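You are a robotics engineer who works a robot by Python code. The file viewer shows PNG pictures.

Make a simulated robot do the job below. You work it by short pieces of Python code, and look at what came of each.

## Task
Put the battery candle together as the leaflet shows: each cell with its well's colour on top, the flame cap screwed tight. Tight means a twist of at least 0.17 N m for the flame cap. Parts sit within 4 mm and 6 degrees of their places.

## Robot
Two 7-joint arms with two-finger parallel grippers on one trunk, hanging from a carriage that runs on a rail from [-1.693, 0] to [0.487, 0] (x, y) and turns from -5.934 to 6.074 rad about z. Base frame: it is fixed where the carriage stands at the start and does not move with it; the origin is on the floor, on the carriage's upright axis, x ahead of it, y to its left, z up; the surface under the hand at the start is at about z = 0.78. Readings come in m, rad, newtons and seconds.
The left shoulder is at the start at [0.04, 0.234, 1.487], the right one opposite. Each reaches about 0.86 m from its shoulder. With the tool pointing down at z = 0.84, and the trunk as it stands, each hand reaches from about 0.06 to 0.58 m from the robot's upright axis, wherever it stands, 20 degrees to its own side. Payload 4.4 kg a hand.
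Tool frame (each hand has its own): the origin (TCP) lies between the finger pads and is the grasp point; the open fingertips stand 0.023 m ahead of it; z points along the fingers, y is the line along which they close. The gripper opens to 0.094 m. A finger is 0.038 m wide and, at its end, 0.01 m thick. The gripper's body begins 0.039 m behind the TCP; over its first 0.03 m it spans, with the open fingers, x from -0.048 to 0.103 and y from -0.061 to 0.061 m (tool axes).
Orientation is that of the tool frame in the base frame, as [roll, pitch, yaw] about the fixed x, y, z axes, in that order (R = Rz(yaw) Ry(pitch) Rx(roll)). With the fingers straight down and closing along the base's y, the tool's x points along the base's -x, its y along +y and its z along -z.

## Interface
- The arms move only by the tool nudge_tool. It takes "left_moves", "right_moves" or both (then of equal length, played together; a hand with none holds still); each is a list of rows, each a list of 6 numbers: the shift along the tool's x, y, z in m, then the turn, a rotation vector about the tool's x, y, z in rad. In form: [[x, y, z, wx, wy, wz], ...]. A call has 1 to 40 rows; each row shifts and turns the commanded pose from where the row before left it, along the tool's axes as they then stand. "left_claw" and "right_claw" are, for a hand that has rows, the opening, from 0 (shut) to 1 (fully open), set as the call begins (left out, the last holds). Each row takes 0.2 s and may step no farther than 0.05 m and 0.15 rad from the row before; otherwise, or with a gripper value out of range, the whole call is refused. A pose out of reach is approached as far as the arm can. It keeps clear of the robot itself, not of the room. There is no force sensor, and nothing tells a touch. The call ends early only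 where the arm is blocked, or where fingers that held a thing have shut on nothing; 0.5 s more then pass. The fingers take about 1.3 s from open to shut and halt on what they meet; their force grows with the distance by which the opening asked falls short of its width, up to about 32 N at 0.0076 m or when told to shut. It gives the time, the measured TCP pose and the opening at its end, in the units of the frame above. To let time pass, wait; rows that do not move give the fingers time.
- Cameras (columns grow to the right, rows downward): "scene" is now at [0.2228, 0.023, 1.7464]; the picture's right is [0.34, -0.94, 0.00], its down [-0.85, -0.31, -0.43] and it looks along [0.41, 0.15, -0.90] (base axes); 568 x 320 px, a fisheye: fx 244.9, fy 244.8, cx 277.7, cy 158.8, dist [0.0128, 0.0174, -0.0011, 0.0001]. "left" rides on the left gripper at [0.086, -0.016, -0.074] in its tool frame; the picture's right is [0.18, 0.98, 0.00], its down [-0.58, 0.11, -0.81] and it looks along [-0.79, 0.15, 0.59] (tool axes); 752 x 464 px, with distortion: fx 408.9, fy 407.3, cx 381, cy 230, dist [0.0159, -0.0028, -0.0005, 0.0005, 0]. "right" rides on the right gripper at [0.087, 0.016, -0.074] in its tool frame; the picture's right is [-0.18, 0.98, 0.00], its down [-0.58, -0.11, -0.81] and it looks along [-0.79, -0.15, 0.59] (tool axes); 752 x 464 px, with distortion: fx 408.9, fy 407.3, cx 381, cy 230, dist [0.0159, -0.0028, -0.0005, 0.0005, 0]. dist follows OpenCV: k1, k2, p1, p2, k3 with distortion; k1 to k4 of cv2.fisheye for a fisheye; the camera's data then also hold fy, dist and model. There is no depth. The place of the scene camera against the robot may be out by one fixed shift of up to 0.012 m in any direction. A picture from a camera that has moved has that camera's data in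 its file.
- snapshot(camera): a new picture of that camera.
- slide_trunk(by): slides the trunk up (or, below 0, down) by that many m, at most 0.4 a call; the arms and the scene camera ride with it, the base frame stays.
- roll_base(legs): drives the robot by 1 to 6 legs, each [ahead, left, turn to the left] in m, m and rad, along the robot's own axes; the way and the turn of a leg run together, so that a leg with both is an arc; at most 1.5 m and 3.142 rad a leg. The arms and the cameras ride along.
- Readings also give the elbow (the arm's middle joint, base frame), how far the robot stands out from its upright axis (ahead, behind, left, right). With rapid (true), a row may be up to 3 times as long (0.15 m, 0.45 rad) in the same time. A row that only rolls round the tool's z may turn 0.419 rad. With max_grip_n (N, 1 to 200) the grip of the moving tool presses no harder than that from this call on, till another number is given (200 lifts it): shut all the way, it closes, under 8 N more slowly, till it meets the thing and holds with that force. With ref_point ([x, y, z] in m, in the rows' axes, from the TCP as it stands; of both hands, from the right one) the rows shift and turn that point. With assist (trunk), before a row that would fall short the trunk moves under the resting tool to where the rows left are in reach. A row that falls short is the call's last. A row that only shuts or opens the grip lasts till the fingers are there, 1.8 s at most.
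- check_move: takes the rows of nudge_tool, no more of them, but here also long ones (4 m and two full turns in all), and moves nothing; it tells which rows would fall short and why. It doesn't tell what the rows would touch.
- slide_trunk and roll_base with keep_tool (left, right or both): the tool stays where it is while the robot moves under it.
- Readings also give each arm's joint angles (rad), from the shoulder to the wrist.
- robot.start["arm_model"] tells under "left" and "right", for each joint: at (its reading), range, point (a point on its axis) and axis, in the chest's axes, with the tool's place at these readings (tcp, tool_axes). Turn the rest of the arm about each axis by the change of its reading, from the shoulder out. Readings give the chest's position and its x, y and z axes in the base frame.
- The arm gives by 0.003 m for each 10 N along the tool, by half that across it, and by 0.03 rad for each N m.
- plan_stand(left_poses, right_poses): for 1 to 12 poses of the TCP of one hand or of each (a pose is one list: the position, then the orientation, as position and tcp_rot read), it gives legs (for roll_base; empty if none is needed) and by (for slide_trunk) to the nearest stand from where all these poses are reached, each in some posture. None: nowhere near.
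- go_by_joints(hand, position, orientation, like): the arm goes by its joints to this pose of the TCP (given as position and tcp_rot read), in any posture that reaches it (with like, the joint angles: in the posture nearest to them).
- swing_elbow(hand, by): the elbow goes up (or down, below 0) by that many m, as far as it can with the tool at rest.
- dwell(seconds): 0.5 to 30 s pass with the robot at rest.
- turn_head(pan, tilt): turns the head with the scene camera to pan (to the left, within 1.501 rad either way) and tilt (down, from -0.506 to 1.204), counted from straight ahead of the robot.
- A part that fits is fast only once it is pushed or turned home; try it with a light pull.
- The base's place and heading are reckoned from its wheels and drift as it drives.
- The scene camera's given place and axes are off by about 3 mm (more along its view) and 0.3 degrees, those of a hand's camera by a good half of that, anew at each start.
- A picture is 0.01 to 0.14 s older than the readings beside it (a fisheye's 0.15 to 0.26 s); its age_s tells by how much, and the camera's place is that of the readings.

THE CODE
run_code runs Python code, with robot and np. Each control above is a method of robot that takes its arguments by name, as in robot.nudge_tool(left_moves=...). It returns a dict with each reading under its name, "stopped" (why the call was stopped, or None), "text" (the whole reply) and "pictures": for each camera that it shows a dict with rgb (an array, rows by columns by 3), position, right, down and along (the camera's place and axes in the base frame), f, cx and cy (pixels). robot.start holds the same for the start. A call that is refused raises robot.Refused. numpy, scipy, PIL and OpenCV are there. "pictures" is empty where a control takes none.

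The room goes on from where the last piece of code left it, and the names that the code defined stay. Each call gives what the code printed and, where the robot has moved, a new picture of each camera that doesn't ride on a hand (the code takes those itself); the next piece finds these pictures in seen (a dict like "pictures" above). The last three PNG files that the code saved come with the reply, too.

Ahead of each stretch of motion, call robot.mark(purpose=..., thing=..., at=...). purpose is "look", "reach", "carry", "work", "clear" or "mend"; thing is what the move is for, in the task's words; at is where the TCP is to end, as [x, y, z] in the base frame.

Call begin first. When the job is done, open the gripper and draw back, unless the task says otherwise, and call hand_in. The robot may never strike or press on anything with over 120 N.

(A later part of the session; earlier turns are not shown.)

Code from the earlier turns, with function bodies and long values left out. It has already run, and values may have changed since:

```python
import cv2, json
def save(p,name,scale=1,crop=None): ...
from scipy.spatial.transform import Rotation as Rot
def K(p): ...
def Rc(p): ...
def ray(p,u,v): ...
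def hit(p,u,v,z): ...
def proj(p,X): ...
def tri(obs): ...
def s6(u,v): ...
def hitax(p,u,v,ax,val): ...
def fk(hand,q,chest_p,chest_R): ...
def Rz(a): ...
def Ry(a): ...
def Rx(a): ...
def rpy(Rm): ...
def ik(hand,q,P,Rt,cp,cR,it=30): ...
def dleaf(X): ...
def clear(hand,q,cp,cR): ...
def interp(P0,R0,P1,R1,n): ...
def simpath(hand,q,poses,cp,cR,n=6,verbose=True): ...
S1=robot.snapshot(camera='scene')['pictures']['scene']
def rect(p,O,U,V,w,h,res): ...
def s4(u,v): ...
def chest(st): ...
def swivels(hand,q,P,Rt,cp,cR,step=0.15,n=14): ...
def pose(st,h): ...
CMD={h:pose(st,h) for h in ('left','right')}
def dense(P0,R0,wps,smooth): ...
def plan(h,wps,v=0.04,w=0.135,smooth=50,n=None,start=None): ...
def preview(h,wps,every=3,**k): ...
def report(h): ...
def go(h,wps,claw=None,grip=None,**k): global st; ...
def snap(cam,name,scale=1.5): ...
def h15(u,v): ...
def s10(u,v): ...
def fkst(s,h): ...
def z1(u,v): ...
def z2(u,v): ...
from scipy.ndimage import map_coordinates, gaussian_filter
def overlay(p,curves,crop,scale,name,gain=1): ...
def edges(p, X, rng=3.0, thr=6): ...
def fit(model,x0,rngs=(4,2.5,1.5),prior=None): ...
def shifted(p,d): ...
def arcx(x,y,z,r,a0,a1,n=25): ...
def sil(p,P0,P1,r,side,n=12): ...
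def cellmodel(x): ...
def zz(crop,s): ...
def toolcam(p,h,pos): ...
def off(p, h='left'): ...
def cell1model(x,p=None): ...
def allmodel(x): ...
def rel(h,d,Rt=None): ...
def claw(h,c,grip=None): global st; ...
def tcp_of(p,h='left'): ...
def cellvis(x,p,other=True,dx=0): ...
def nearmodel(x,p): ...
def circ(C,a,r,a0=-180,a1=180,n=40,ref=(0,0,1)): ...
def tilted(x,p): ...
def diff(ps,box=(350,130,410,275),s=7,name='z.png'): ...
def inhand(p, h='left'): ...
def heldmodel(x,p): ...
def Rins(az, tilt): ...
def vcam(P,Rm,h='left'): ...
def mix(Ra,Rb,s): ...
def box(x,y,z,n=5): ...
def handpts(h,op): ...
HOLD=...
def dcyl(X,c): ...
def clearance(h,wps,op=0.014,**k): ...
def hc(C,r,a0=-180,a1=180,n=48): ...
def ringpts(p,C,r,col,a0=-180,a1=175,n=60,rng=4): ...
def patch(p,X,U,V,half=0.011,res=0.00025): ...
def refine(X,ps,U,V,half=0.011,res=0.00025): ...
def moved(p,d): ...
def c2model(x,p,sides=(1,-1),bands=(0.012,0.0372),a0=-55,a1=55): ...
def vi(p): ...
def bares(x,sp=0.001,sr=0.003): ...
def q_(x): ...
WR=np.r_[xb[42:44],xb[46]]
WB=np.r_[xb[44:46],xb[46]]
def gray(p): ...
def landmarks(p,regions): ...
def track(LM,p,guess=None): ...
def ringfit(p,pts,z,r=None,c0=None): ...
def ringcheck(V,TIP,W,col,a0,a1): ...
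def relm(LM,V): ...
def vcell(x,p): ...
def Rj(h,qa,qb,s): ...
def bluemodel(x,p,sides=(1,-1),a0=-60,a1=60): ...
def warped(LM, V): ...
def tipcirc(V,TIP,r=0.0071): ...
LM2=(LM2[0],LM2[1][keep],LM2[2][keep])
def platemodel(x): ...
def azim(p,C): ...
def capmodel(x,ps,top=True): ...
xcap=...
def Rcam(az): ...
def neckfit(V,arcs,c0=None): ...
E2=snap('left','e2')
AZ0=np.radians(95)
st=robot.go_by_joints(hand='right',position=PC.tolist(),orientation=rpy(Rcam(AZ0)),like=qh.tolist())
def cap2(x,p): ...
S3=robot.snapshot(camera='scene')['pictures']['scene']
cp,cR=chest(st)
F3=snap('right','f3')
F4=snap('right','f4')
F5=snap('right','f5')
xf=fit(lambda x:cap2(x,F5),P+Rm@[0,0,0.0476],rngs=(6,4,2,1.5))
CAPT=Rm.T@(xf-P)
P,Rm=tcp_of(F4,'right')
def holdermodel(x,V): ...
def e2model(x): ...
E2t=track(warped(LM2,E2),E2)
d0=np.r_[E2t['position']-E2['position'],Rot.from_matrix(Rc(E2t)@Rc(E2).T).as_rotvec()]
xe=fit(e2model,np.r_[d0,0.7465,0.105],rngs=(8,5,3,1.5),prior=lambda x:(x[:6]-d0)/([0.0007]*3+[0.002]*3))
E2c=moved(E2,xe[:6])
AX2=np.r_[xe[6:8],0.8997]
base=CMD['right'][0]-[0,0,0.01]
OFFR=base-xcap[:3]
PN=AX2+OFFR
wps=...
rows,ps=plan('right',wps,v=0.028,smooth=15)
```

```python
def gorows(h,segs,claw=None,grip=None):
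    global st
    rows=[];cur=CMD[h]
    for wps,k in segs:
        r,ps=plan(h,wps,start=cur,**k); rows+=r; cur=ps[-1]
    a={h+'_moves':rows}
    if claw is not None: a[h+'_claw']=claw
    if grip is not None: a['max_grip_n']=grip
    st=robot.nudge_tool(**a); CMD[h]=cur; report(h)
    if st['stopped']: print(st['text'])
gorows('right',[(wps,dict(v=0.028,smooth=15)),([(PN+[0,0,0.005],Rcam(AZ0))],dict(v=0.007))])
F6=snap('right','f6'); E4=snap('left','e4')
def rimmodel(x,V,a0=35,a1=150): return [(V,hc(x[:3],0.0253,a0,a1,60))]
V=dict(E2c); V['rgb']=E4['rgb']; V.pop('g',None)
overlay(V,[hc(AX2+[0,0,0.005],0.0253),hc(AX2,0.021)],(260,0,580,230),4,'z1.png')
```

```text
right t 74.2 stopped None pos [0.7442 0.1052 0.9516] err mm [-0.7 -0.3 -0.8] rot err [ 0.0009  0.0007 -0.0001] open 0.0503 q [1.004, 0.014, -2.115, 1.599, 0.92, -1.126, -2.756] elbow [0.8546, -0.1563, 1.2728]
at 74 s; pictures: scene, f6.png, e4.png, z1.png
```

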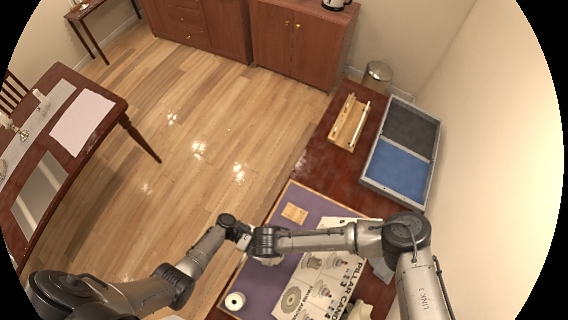

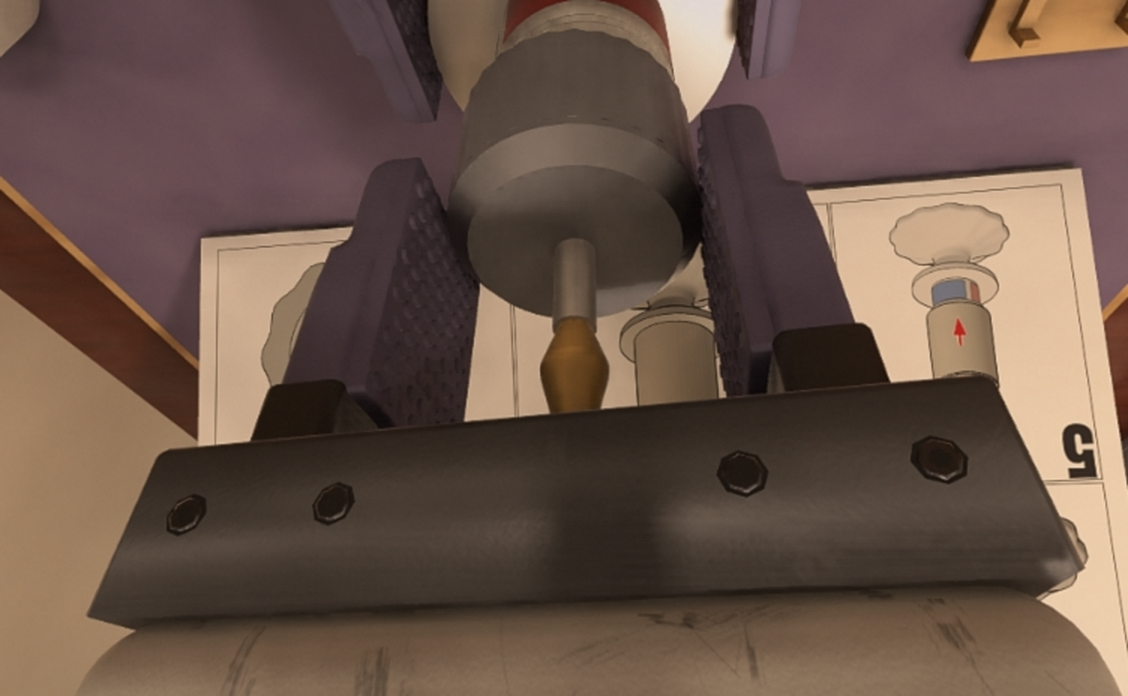

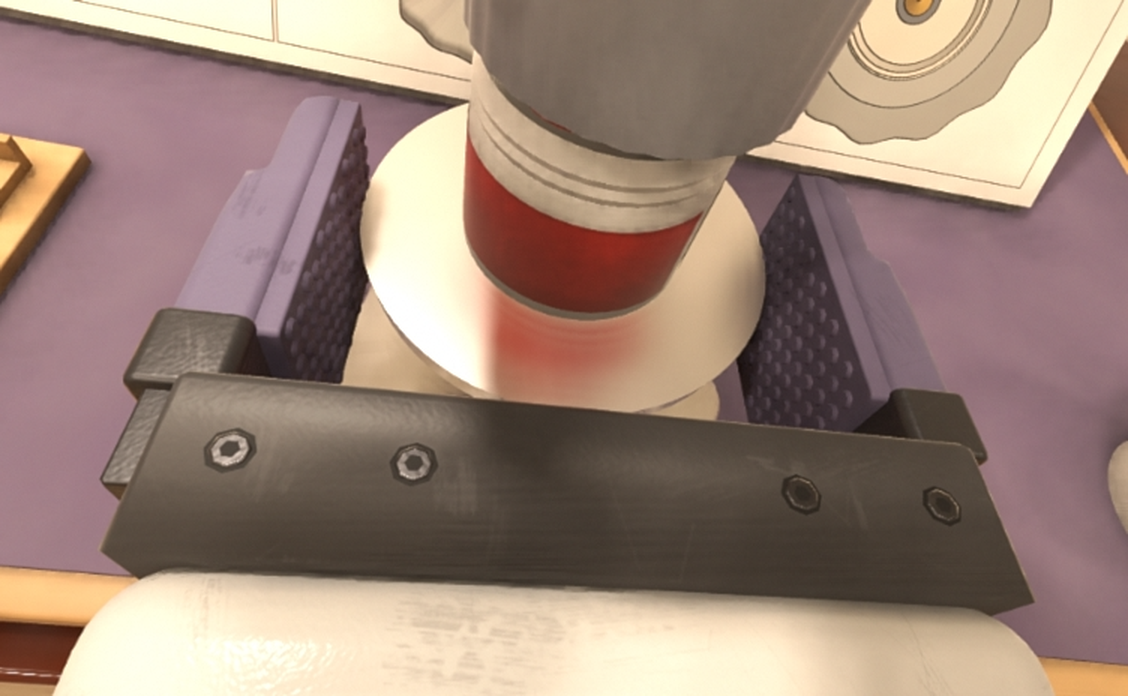

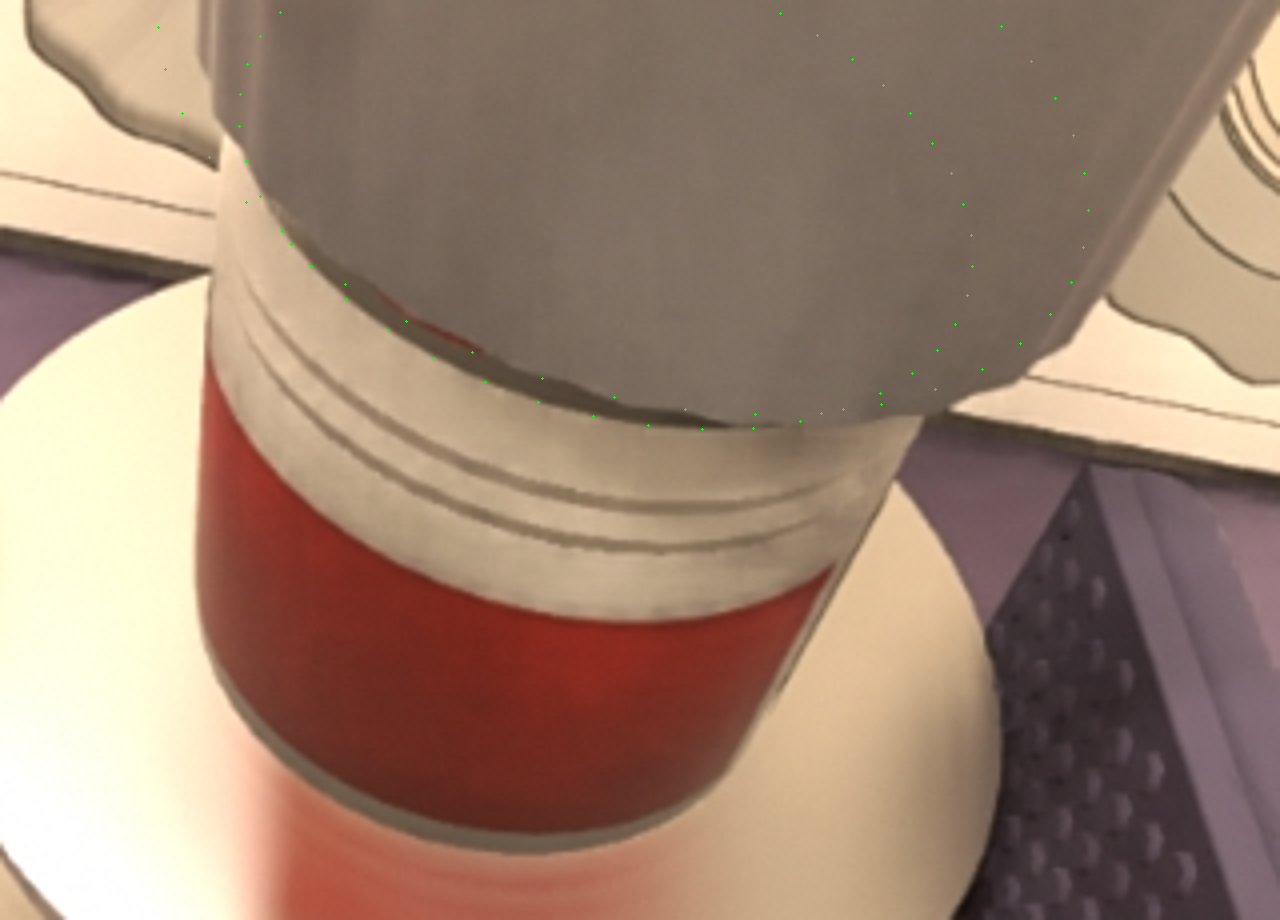

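```python
def LV(p):
    V=dict(E2c); V['rgb']=p['rgb']; V.pop('g',None); V['g']=gaussian_filter(np.asarray(p['rgb']).astype(float),(0.6,0.6,0)); return V
zb=fit(lambda x:[(E2c,hc([*AX2[:2],x[0]],0.0212,35,135))],[0.885],rngs=(8,4,2))[0]; print('band top',zb)
def capboth(pl,pr,z0,usedr=True):
    V=LV(pl); P,Rm=tcp_of(pr,'right'); cb=P+Rm@CAPT
    def m(x):
        C=AX2+x[:3]; out=[(V,hc(C,x[3],25,150,70))]+[(V,sil(V,C+[0,0,0.001],C+[0,0,0.012],0.0255,s)) for s in (1,-1)]
        if usedr:
            W=shifted(pr,C-cb); a=azim(W,AX2)
            out+=[(W,hc([*AX2[:2],zb],0.0212,a-65,a+65,40)),(W,hc([*AX2[:2],0.8613],0.041,a+75,a+115,20)),(W,hc([*AX2[:2],0.8613],0.041,a-125,a-75,20))]
        return out
    x=fit(m,[-0.001,0,z0,0.0252],rngs=(9,5,3,2),prior=lambda x:np.array([(x[3]-0.0252)/0.00005])); print('cap - neck mm',x*1e3)
    return x,m(x)
x,m=capboth(E4,F6,0.005,False); x,m=capboth(E4,F6,0.005)
overlay(m[0][0],[X for p,X in m[:3]],(280,0,600,170),4,'z1.png'); overlay(m[3][0],[X for p,X in m[3:]],(270,0,510,110),5,'z.png')
```

```text
rms 0.706 n 48
band top 0.8853005210249899
rms 1.143 n 61
cap - neck mm [-2.0556 -0.9044  2.32   24.9466]
rms 1.142 n 115
cap - neck mm [-2.4286 -1.8811  2.9063 25.4828]
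at 74 s; pictures: z1.png, z.png
```

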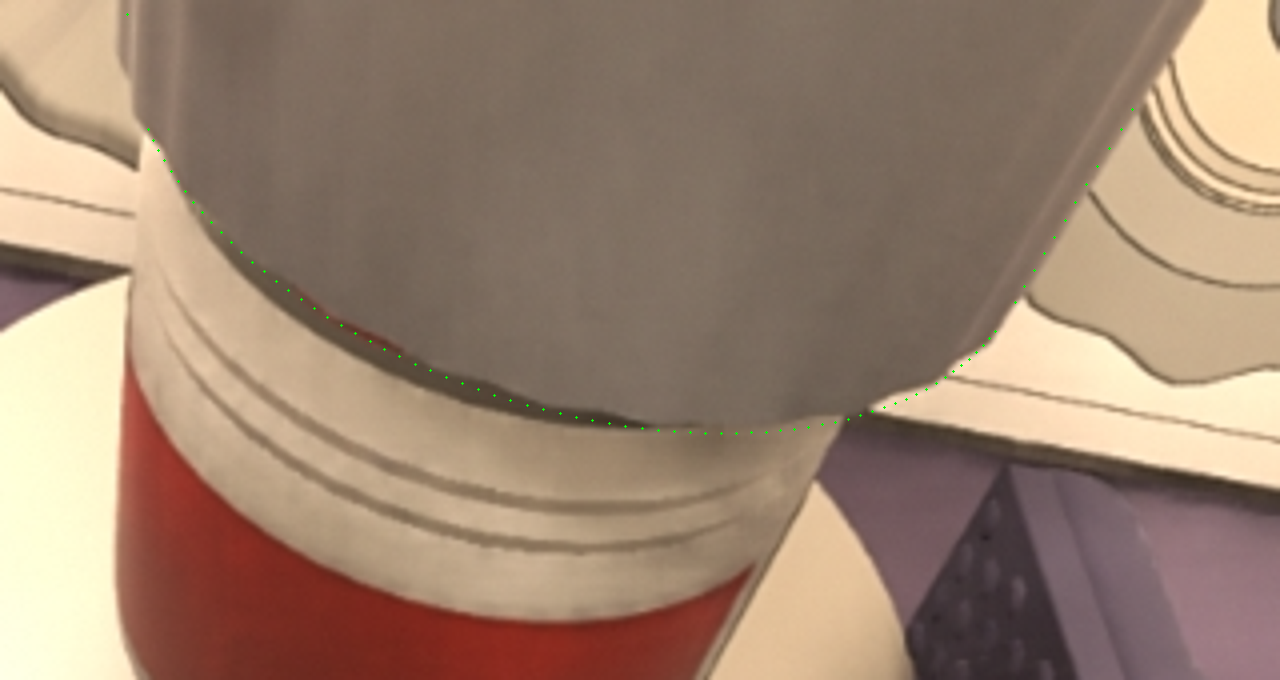

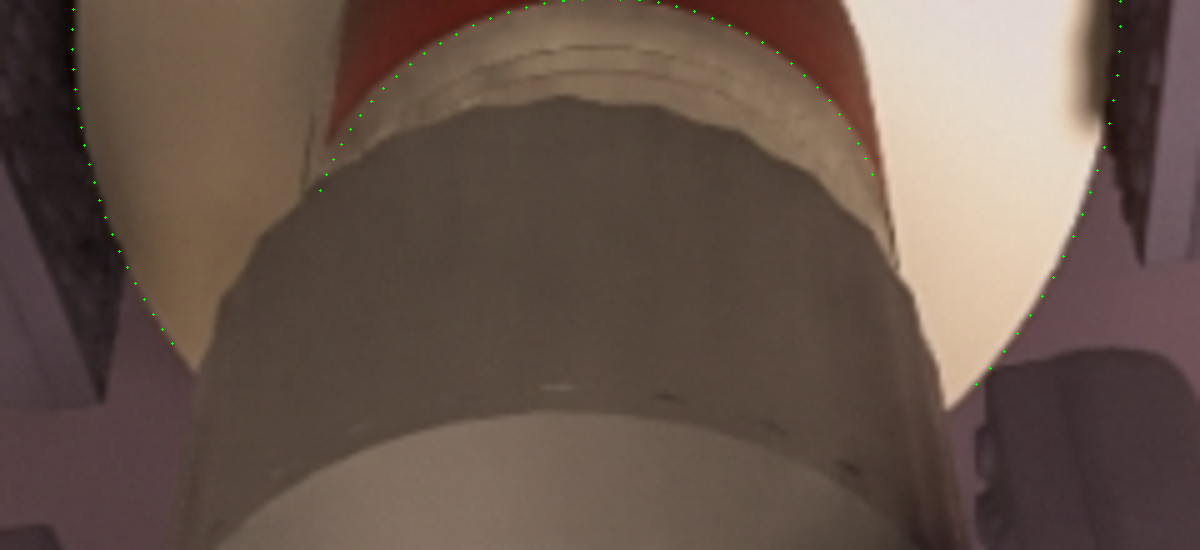

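```python
go('right',[rel('right',[0.0023,0.0014,-0.0012])],v=0.002)
F7=snap('right','f7'); E5=snap('left','e5')
def capboth(pl,pr,x0,usedr=True):
    V=LV(pl); P,Rm=tcp_of(pr,'right'); cb=P+Rm@CAPT
    def m(x):
        C=AX2+x[:3]; out=[(V,hc(C,0.0252,25,150,90))]+[(V,sil(V,C+[0,0,0.001],C+[0,0,0.012],0.0254,s)) for s in (1,-1)]
        if usedr:
            W=shifted(pr,C-cb); a=azim(W,AX2)
            out+=[(W,hc([*AX2[:2],zb],0.0212,a-55,a+55,40)),(W,hc([*AX2[:2],0.8613],0.041,a+75,a+115,20)),(W,hc([*AX2[:2],0.8613],0.041,a-125,a-75,20))]
        return out
    x=fit(m,x0,rngs=(9,5,4,4)); print('cap - neck mm',x*1e3)
    return x,m(x)
capboth(E4,F6,[-0.002,-0.001,0.003])
x,m=capboth(E5,F7,[0,0,0.002],False); x,m=capboth(E5,F7,[0,0,0.002])
overlay(m[0][0],[X for p,X in m[:3]],(280,0,600,170),4,'z1.png'); overlay(m[3][0],[X for p,X in m[3:]],(270,0,510,110),5,'z.png')
```

```text
right t 75.1 stopped None pos [0.746  0.1072 0.9516] err mm [-1.2  0.3  0.4] rot err [ 0.0009  0.0007 -0.0001] open 0.0503 q [1.002, 0.012, -2.115, 1.59, 0.922, -1.122, -2.761] elbow [0.854, -0.1564, 1.2726]
rms 1.848 n 169
cap - neck mm [-2.3056 -2.3944  1.6833]
rms 0.722 n 99
cap - neck mm [-1.0249  0.4761  2.9337]
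rms 1.054 n 175
cap - neck mm [-1.3727 -0.8931  1.6957]
at 75 s; pictures: scene, e5.png, z1.png, z.png
```

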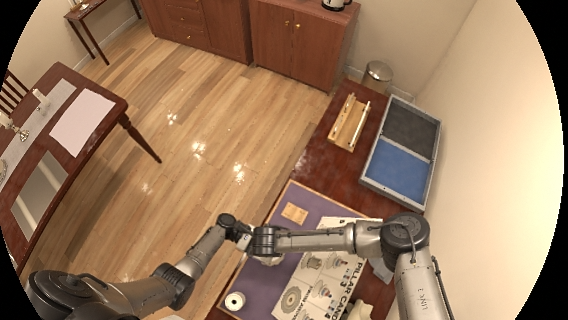

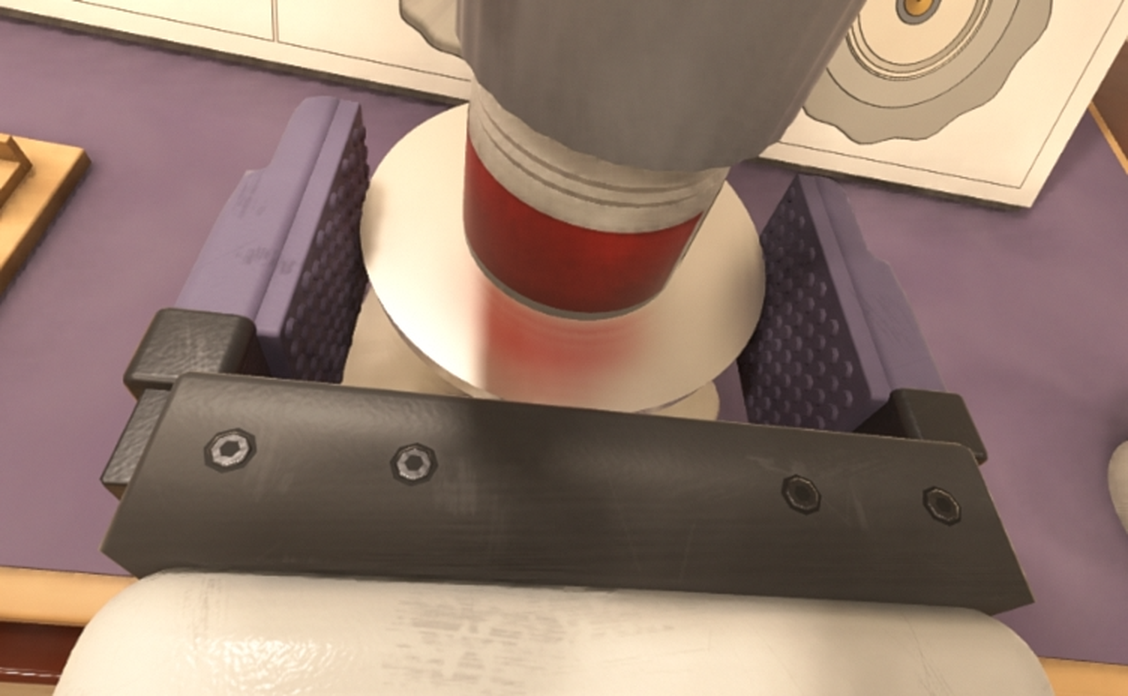

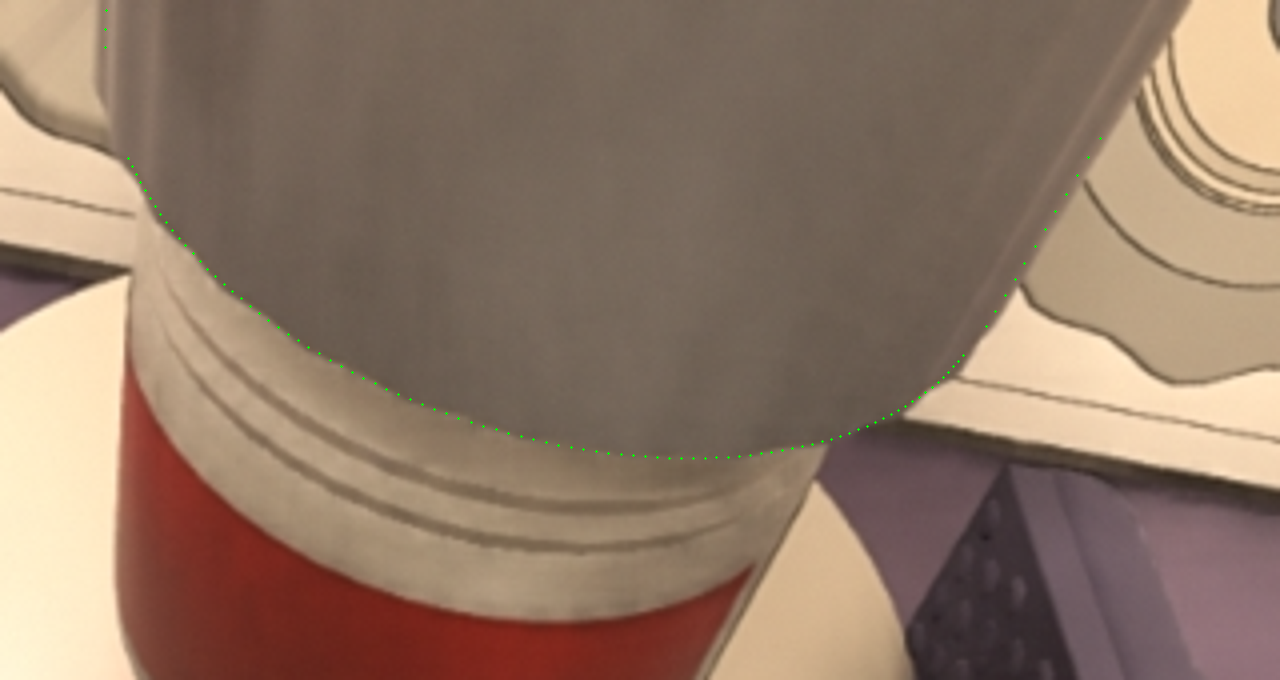

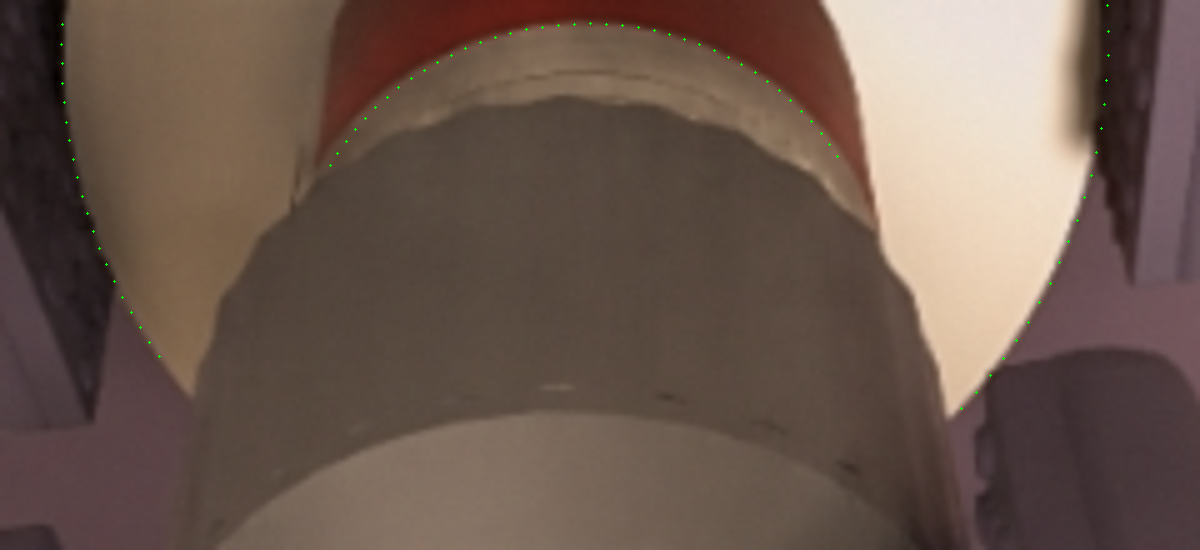

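```python
go('right',[rel('right',[0.0013,0.0002,-0.001]),rel('right',[0.0013,0.0002,-0.0075])],v=0.0025,smooth=0)
F8=snap('right','f8'); E6=snap('left','e6')
x,m=capboth(E6,F8,[0,0,-0.005],False)
overlay(m[0][0],[X for p,X in m[:3]],(280,0,600,170),4,'z1.png'); diff([F7,F8],box=(280,0,490,280),s=2)
```

```text
right t 76.1 stopped None pos [0.7456 0.1071 0.9453] err mm [-2.9 -0.   1.6] rot err [-0.0012  0.0025 -0.0001] open 0.0503 q [0.993, 0.007, -2.121, 1.564, 0.923, -1.112, -2.773] elbow [0.8497, -0.1562, 1.2714]
rms 0.856 n 102
cap - neck mm [ 0.0592  0.5868 -3.9761]
at 76 s; pictures: scene, e6.png, z1.png, z.png
```

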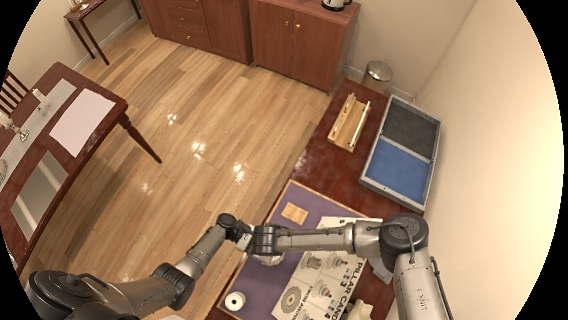

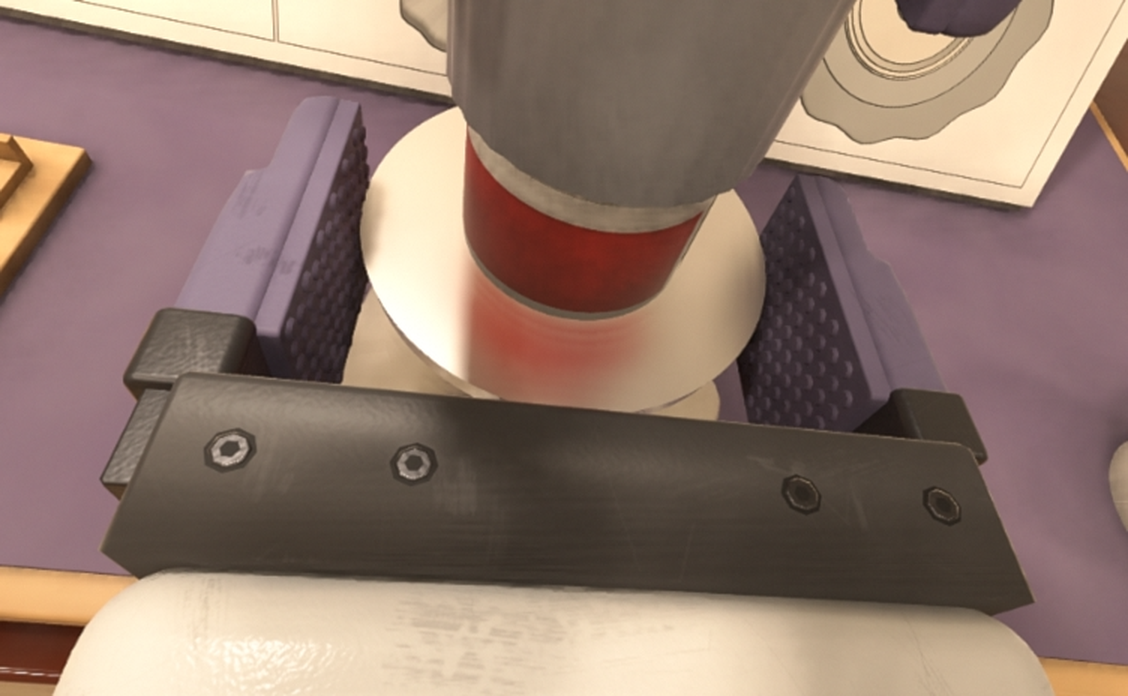

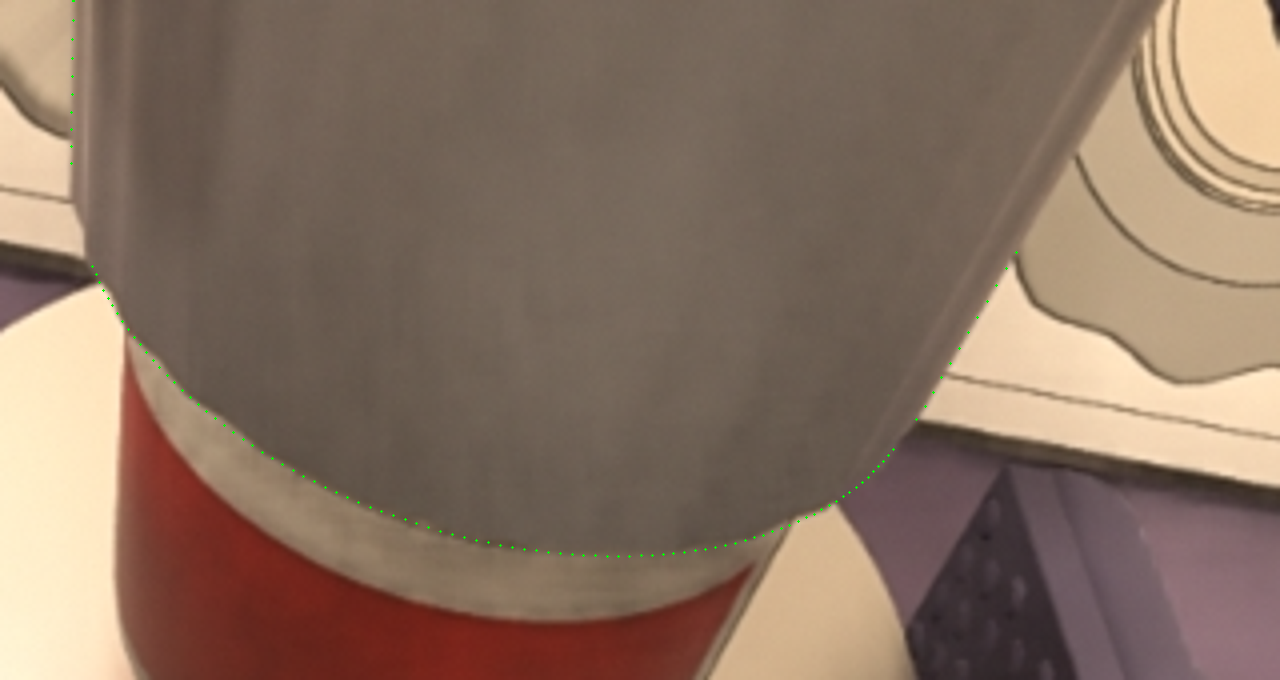

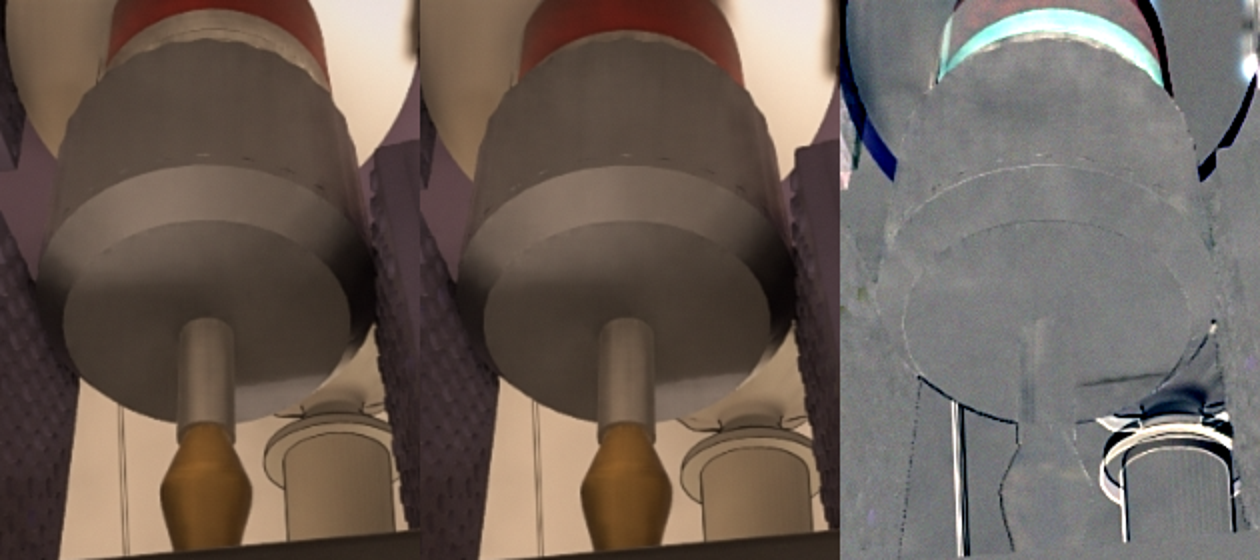

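```python
def rimz(pl,z0):
    V=LV(pl)
    x=fit(lambda x:[(V,hc(AX2+[x[0],0,x[1]],0.0252,25,150,90))],[0,z0],rngs=(9,5,4,4)); return x*1e3
def shift(pa,pb,box):
    a=gray(pa)[box[1]:box[3],box[0]:box[2]].astype(np.float32); b=gray(pb)[box[1]:box[3],box[0]:box[2]].astype(np.float32)
    try: return cv2.findTransformECC(a,b,np.eye(2,3,dtype=np.float32),cv2.MOTION_TRANSLATION)[1][:,2]
    except Exception as e: return None
print(rimz(E5,0.002),rimz(E6,-0.004),[fkst(p['st'],'right')[0] for p in (F6,F7,F8)])
go('right',[rel('right',[-0.0005,0,-0.003])],v=0.002)
F9=snap('right','f9'); E7=snap('left','e7')
print(rimz(E7,-0.006),fkst(st,'right')[0])
for a,b in ((F6,F7),(F7,F8),(F8,F9)): print('cap in hand',shift(a,b,(355,150,410,200)),'world',shift(a,b,(590,130,690,240)))
for a,b in ((E5,E6),(E6,E7)): print('left world',shift(a,b,(600,60,700,140)),'plate',shift(a,b,(245,150,300,250)))
diff([F8,F9],box=(280,0,490,280),s=2)
```

```text
rms 0.691 n 83
rms 0.805 n 83
[-1.1165  2.4901] [-0.0389 -4.5968] [array([0.7437, 0.1063, 0.9537]), array([0.7448, 0.1069, 0.952 ]), array([0.7464, 0.1062, 0.9448])]
right t 76.8 stopped None pos [0.7456 0.1072 0.9453] err mm [-2.4  0.1  4.6] rot err [-0.0063  0.0031  0.0009] open 0.0502 q [0.991, 0.007, -2.121, 1.564, 0.922, -1.112, -2.773] elbow [0.8497, -0.1562, 1.2714]
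rms 0.795 n 83
[-0.0422 -4.5865] [0.7456 0.1061 0.9445]
cap in hand [-0.0246 -0.025 ] world [-0.9756  2.6247]
cap in hand [-0.0122 -0.3355] world [1.4708 6.7817]
cap in hand [0.2173 0.0446] world [ 0.0465 -0.0659]
left world [ 0.8442 -0.2815] plate [0.0009 0.1899]
left world [-0.0208  0.1043] plate [ 0.0132 -0.0242]
at 77 s; pictures: scene, f9.png, e7.png, z.png
```

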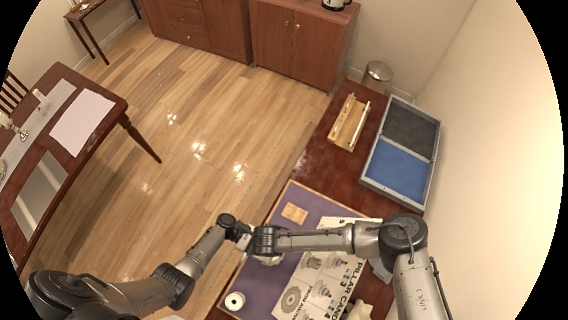

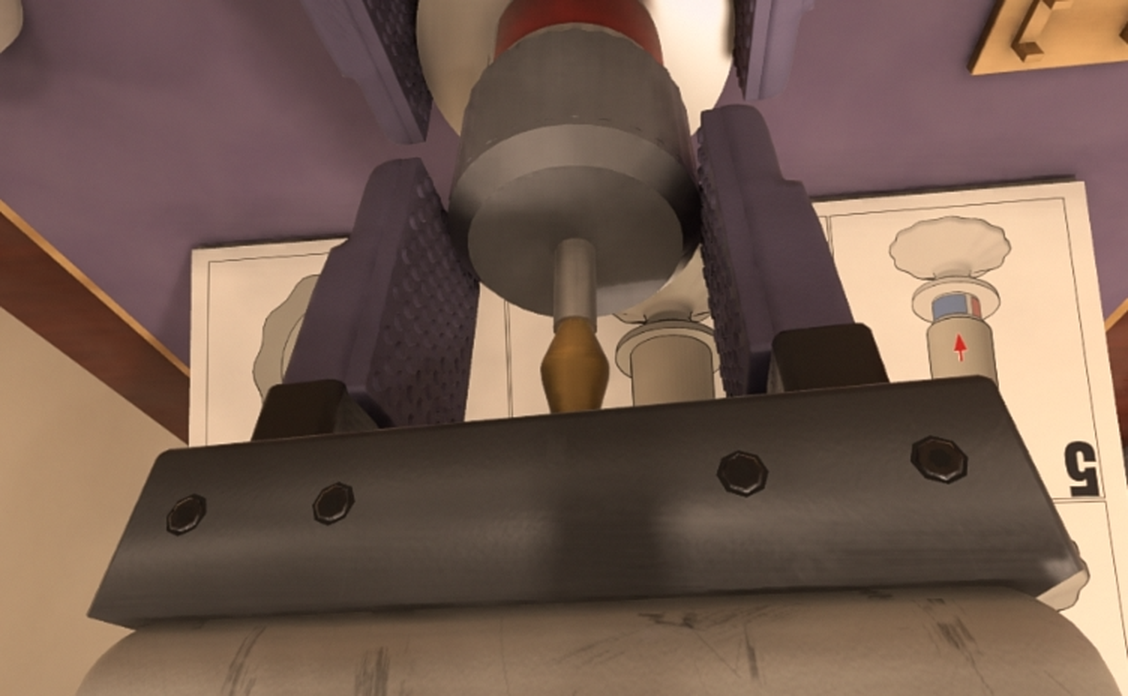

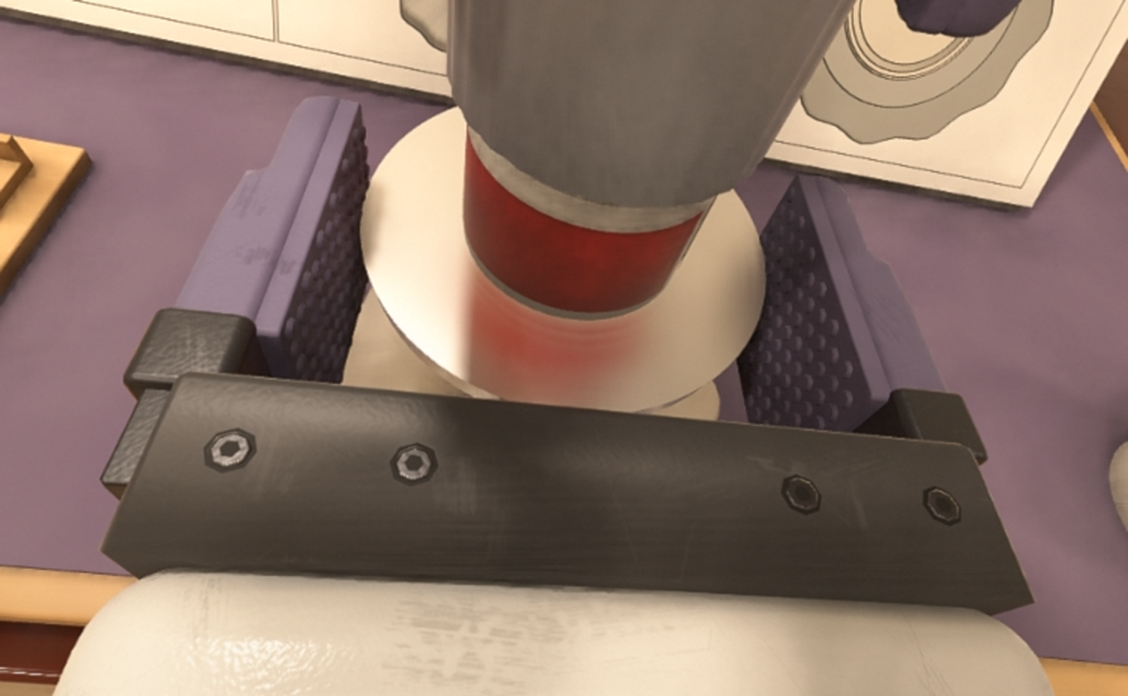

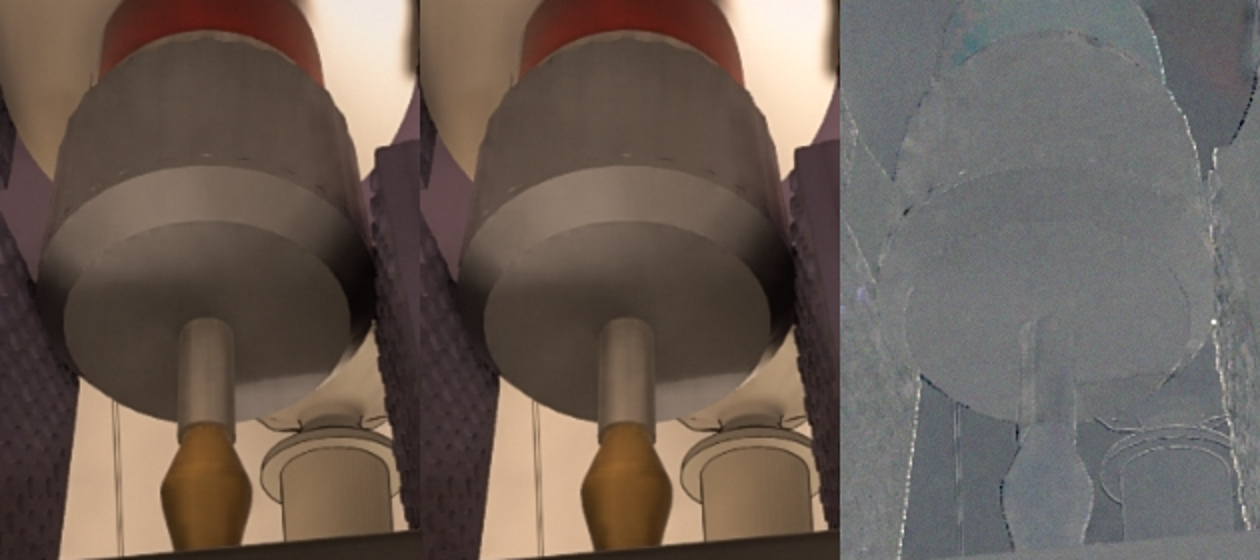

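```python
def rawrows(h,rows,claw=None,grip=None):
    global st
    a={h+'_moves':[list(map(float,r)) for r in rows]}
    if claw is not None: a[h+'_claw']=claw
    if grip is not None: a['max_grip_n']=grip
    st=robot.nudge_tool(**a); P,Rm=CMD[h]
    for r in rows: P=P+Rm@np.array(r[:3],float); Rm=Rm@Rot.from_rotvec(r[3:]).as_matrix()
    CMD[h]=(P,Rm); report(h)
    if st['stopped']: print(st['text'])
def roll(total,step=0.3):
    n=int(np.ceil(abs(total)/step))+1; w=np.ones(n); w[0]=w[-1]=0.5
    return [[0,0,0,0,0,a] for a in w/w.sum()*total]
robot.mark(purpose='work',thing='flame cap',at=[0.746,0.106,0.941])
rawrows('right',roll(np.pi),grip=14)
F10=snap('right','f10'); E8=snap('left','e8')
print(rimz(E8,-0.006),fkst(st,'right')[0]); report('left')
print('cap in hand',shift(F9,F10,(355,150,410,200)),'left world',shift(E7,E8,(600,60,700,140)),'plate',shift(E7,E8,(245,150,300,250)))
diff([F9,F10],box=(280,0,490,280),s=2)
```

```text
right t 79.6 stopped None pos [0.7465 0.1037 0.9412] err mm [-1.5 -3.4  0.5] rot err [-0.007  -0.      0.0035] open 0.0503 q [0.394, 0.113, -1.358, 1.562, 0.408, -1.55, -0.188] elbow [0.7041, -0.2163, 1.1419]
rms 1.084 n 88
[-0.0194 -5.8924] [0.7458 0.1041 0.9428]
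left t 79.6 stopped None pos [0.7459 0.1212 0.8613] err mm [-0.1 -0.  -1. ] rot err [ 0.0005  0.0003 -0.0051] open 0.0815 q [0.005, 0.047, -0.082, 0.855, 1.531, -1.557, 0.855] elbow [0.5133, 0.2591, 1.1121]
cap in hand [-0.2396  1.2075] left world [0.3103 0.5813] plate [-0.6096 -0.8034]
at 80 s; pictures: scene, f10.png, e8.png, z.png
```

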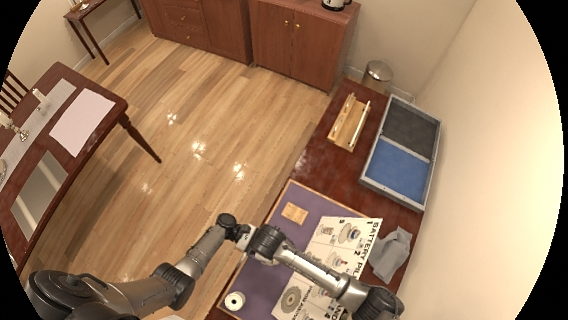

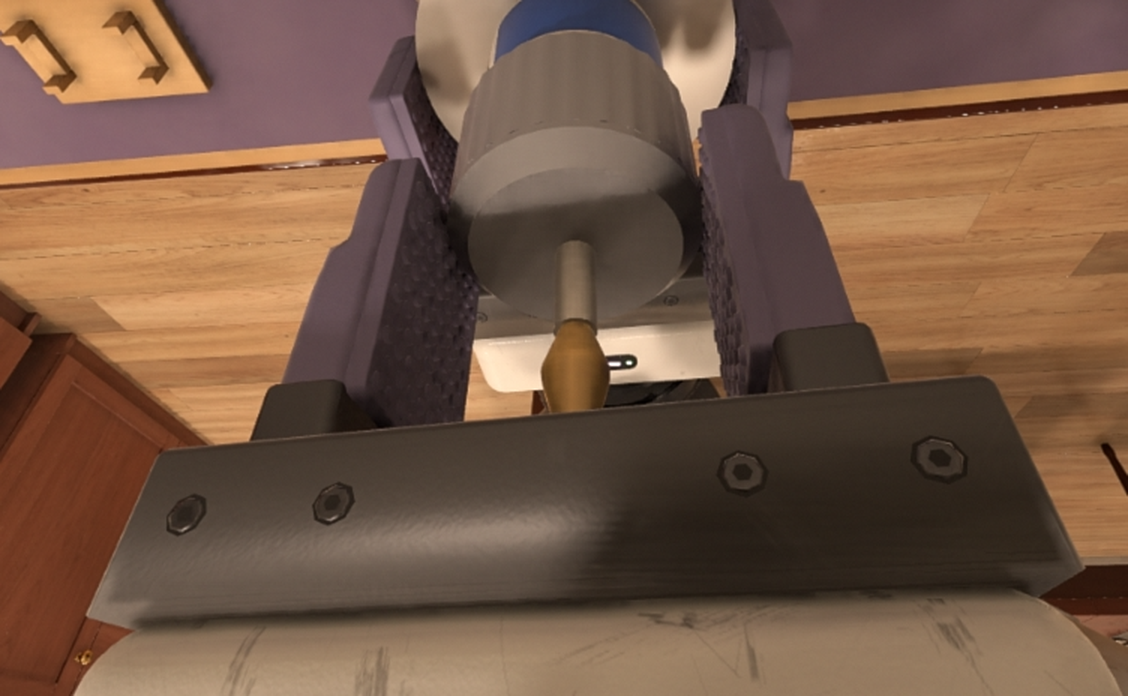

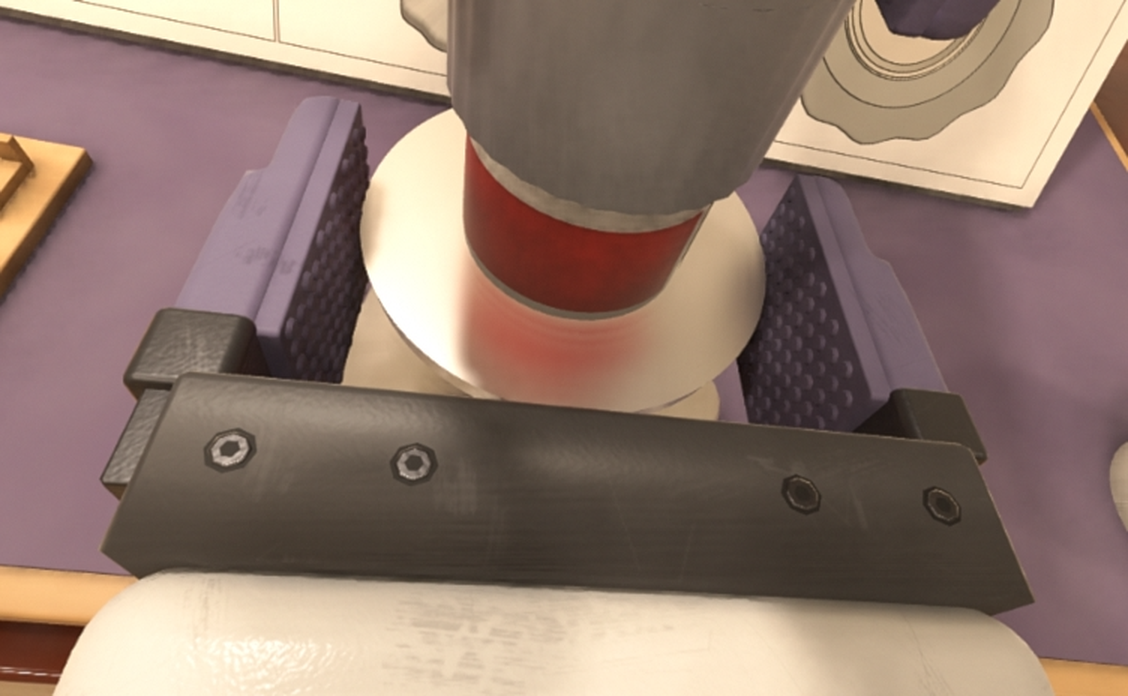

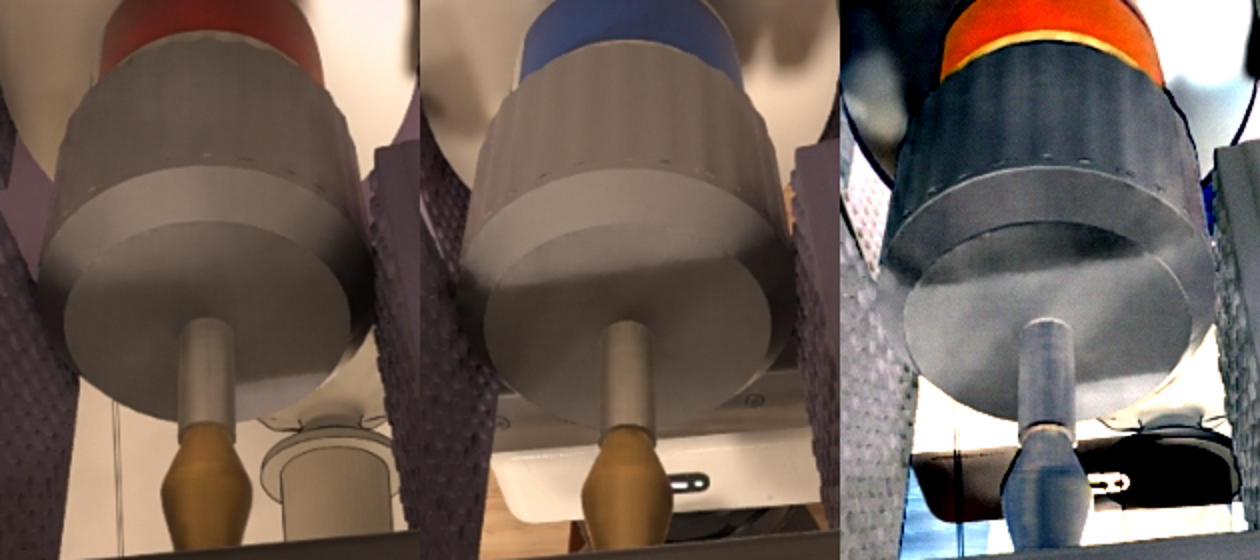

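```python
cp,cR=chest(st); print(clear('right',st['right_joint angles'],cp,cR)); print(fk('right',st['right_joint angles'],cp,cR)[2])
S4=robot.snapshot(camera='scene')['pictures']['scene']; save(S4,'s.png',6,(230,200,440,320))
print('leaflet top shift in scene',shift(S1,S4,(345,212,390,250)),'cradle',shift(S3,S4,(275,195,315,230)))
diff([E7,E8],box=(480,0,740,160),s=2)
def prevrows(h,rows,q=None,start=None,every=2):
    P,Rm=start or CMD[h]; q=st[h+'_joint angles'] if q is None else q
    for i,r in enumerate(rows):
        P=P+Rm@np.array(r[:3],float); Rm=Rm@Rot.from_rotvec(r[3:]).as_matrix(); q,e=ik(h,q,P,Rm,cp,cR); c=clear(h,q,cp,cR)
        if i%every==0 or i==len(rows)-1: print(i,'e%.3f leaf %.3f'%(e,c[0]),np.round(c[2],3),np.round(q,2))
    return q
prevrows('right',roll(np.pi),F9['st']['right_joint angles'],F9['cmd']['right'],4)
for q in swivels('right',st['right_joint angles'],*CMD['right'],cp,cR)[:9]:
    c=clear('right',q,cp,cR); print('   leaf %.3f miny %.2f'%c[:2],np.round(c[2],2),np.round(q,2))
```

```text
(np.float64(0.06469073131354973), np.float64(-0.22620842), array([ 0.702 , -0.2163,  1.143 ]))
[[ 0.5411 -0.1541  1.4873]
 [ 0.5517 -0.2262  1.4873]
 [ 0.5959 -0.2326  1.3842]
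 [ 0.702  -0.2163  1.143 ]
 [ 0.7244 -0.1147  1.1112]
 [ 0.7459  0.1055  1.1048]
 [ 0.7458  0.1051  1.0498]]
leaflet top shift in scene [ 0.4275 -0.9204] cradle [-0.101  -0.2942]
0 e0.000 leaf 0.165 [ 0.845 -0.163  1.261] [ 0.96  0.02 -2.09  1.55  0.9  -1.13 -2.66]
4 e0.000 leaf 0.121 [ 0.805 -0.196  1.212] [ 0.77  0.1  -1.83  1.55  0.74 -1.3  -1.69]
8 e0.000 leaf 0.083 [ 0.748 -0.213  1.167] [ 0.55  0.13 -1.55  1.55  0.55 -1.45 -0.75]
11 e0.000 leaf 0.066 [ 0.704 -0.214  1.144] [ 0.4   0.11 -1.36  1.55  0.42 -1.53 -0.18]
   leaf 0.227 miny -0.23 [ 0.86 -0.06  1.36] [ 1.27 -0.26 -2.54  1.55  1.15 -0.72  0.65]
   leaf 0.224 miny -0.23 [ 0.87 -0.1   1.32] [ 1.17 -0.14 -2.38  1.55  1.06 -0.88  0.54]
   leaf 0.191 miny -0.23 [ 0.86 -0.14  1.29] [ 1.06 -0.05 -2.22  1.55  0.98 -1.02  0.43]
   leaf 0.158 miny -0.23 [ 0.84 -0.17  1.25] [ 0.94  0.03 -2.05  1.55  0.88 -1.15  0.32]
   leaf 0.128 miny -0.23 [ 0.81 -0.19  1.22] [ 0.8   0.09 -1.88  1.55  0.77 -1.27  0.2 ]
   leaf 0.102 miny -0.23 [ 0.78 -0.21  1.19] [ 0.67  0.12 -1.7   1.55  0.66 -1.38  0.08]
   leaf 0.081 miny -0.23 [ 0.74 -0.21  1.16] [ 0.53  0.12 -1.53  1.55  0.54 -1.46 -0.05]
   leaf 0.065 miny -0.23 [ 0.7  -0.21  1.14] [ 0.39  0.11 -1.36  1.55  0.41 -1.53 -0.19]
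   leaf 0.055 miny -0.23 [ 0.66 -0.21  1.13] [ 0.27  0.07 -1.19  1.55  0.27 -1.59 -0.34]
at 80 s; pictures: s.png, z.png
```

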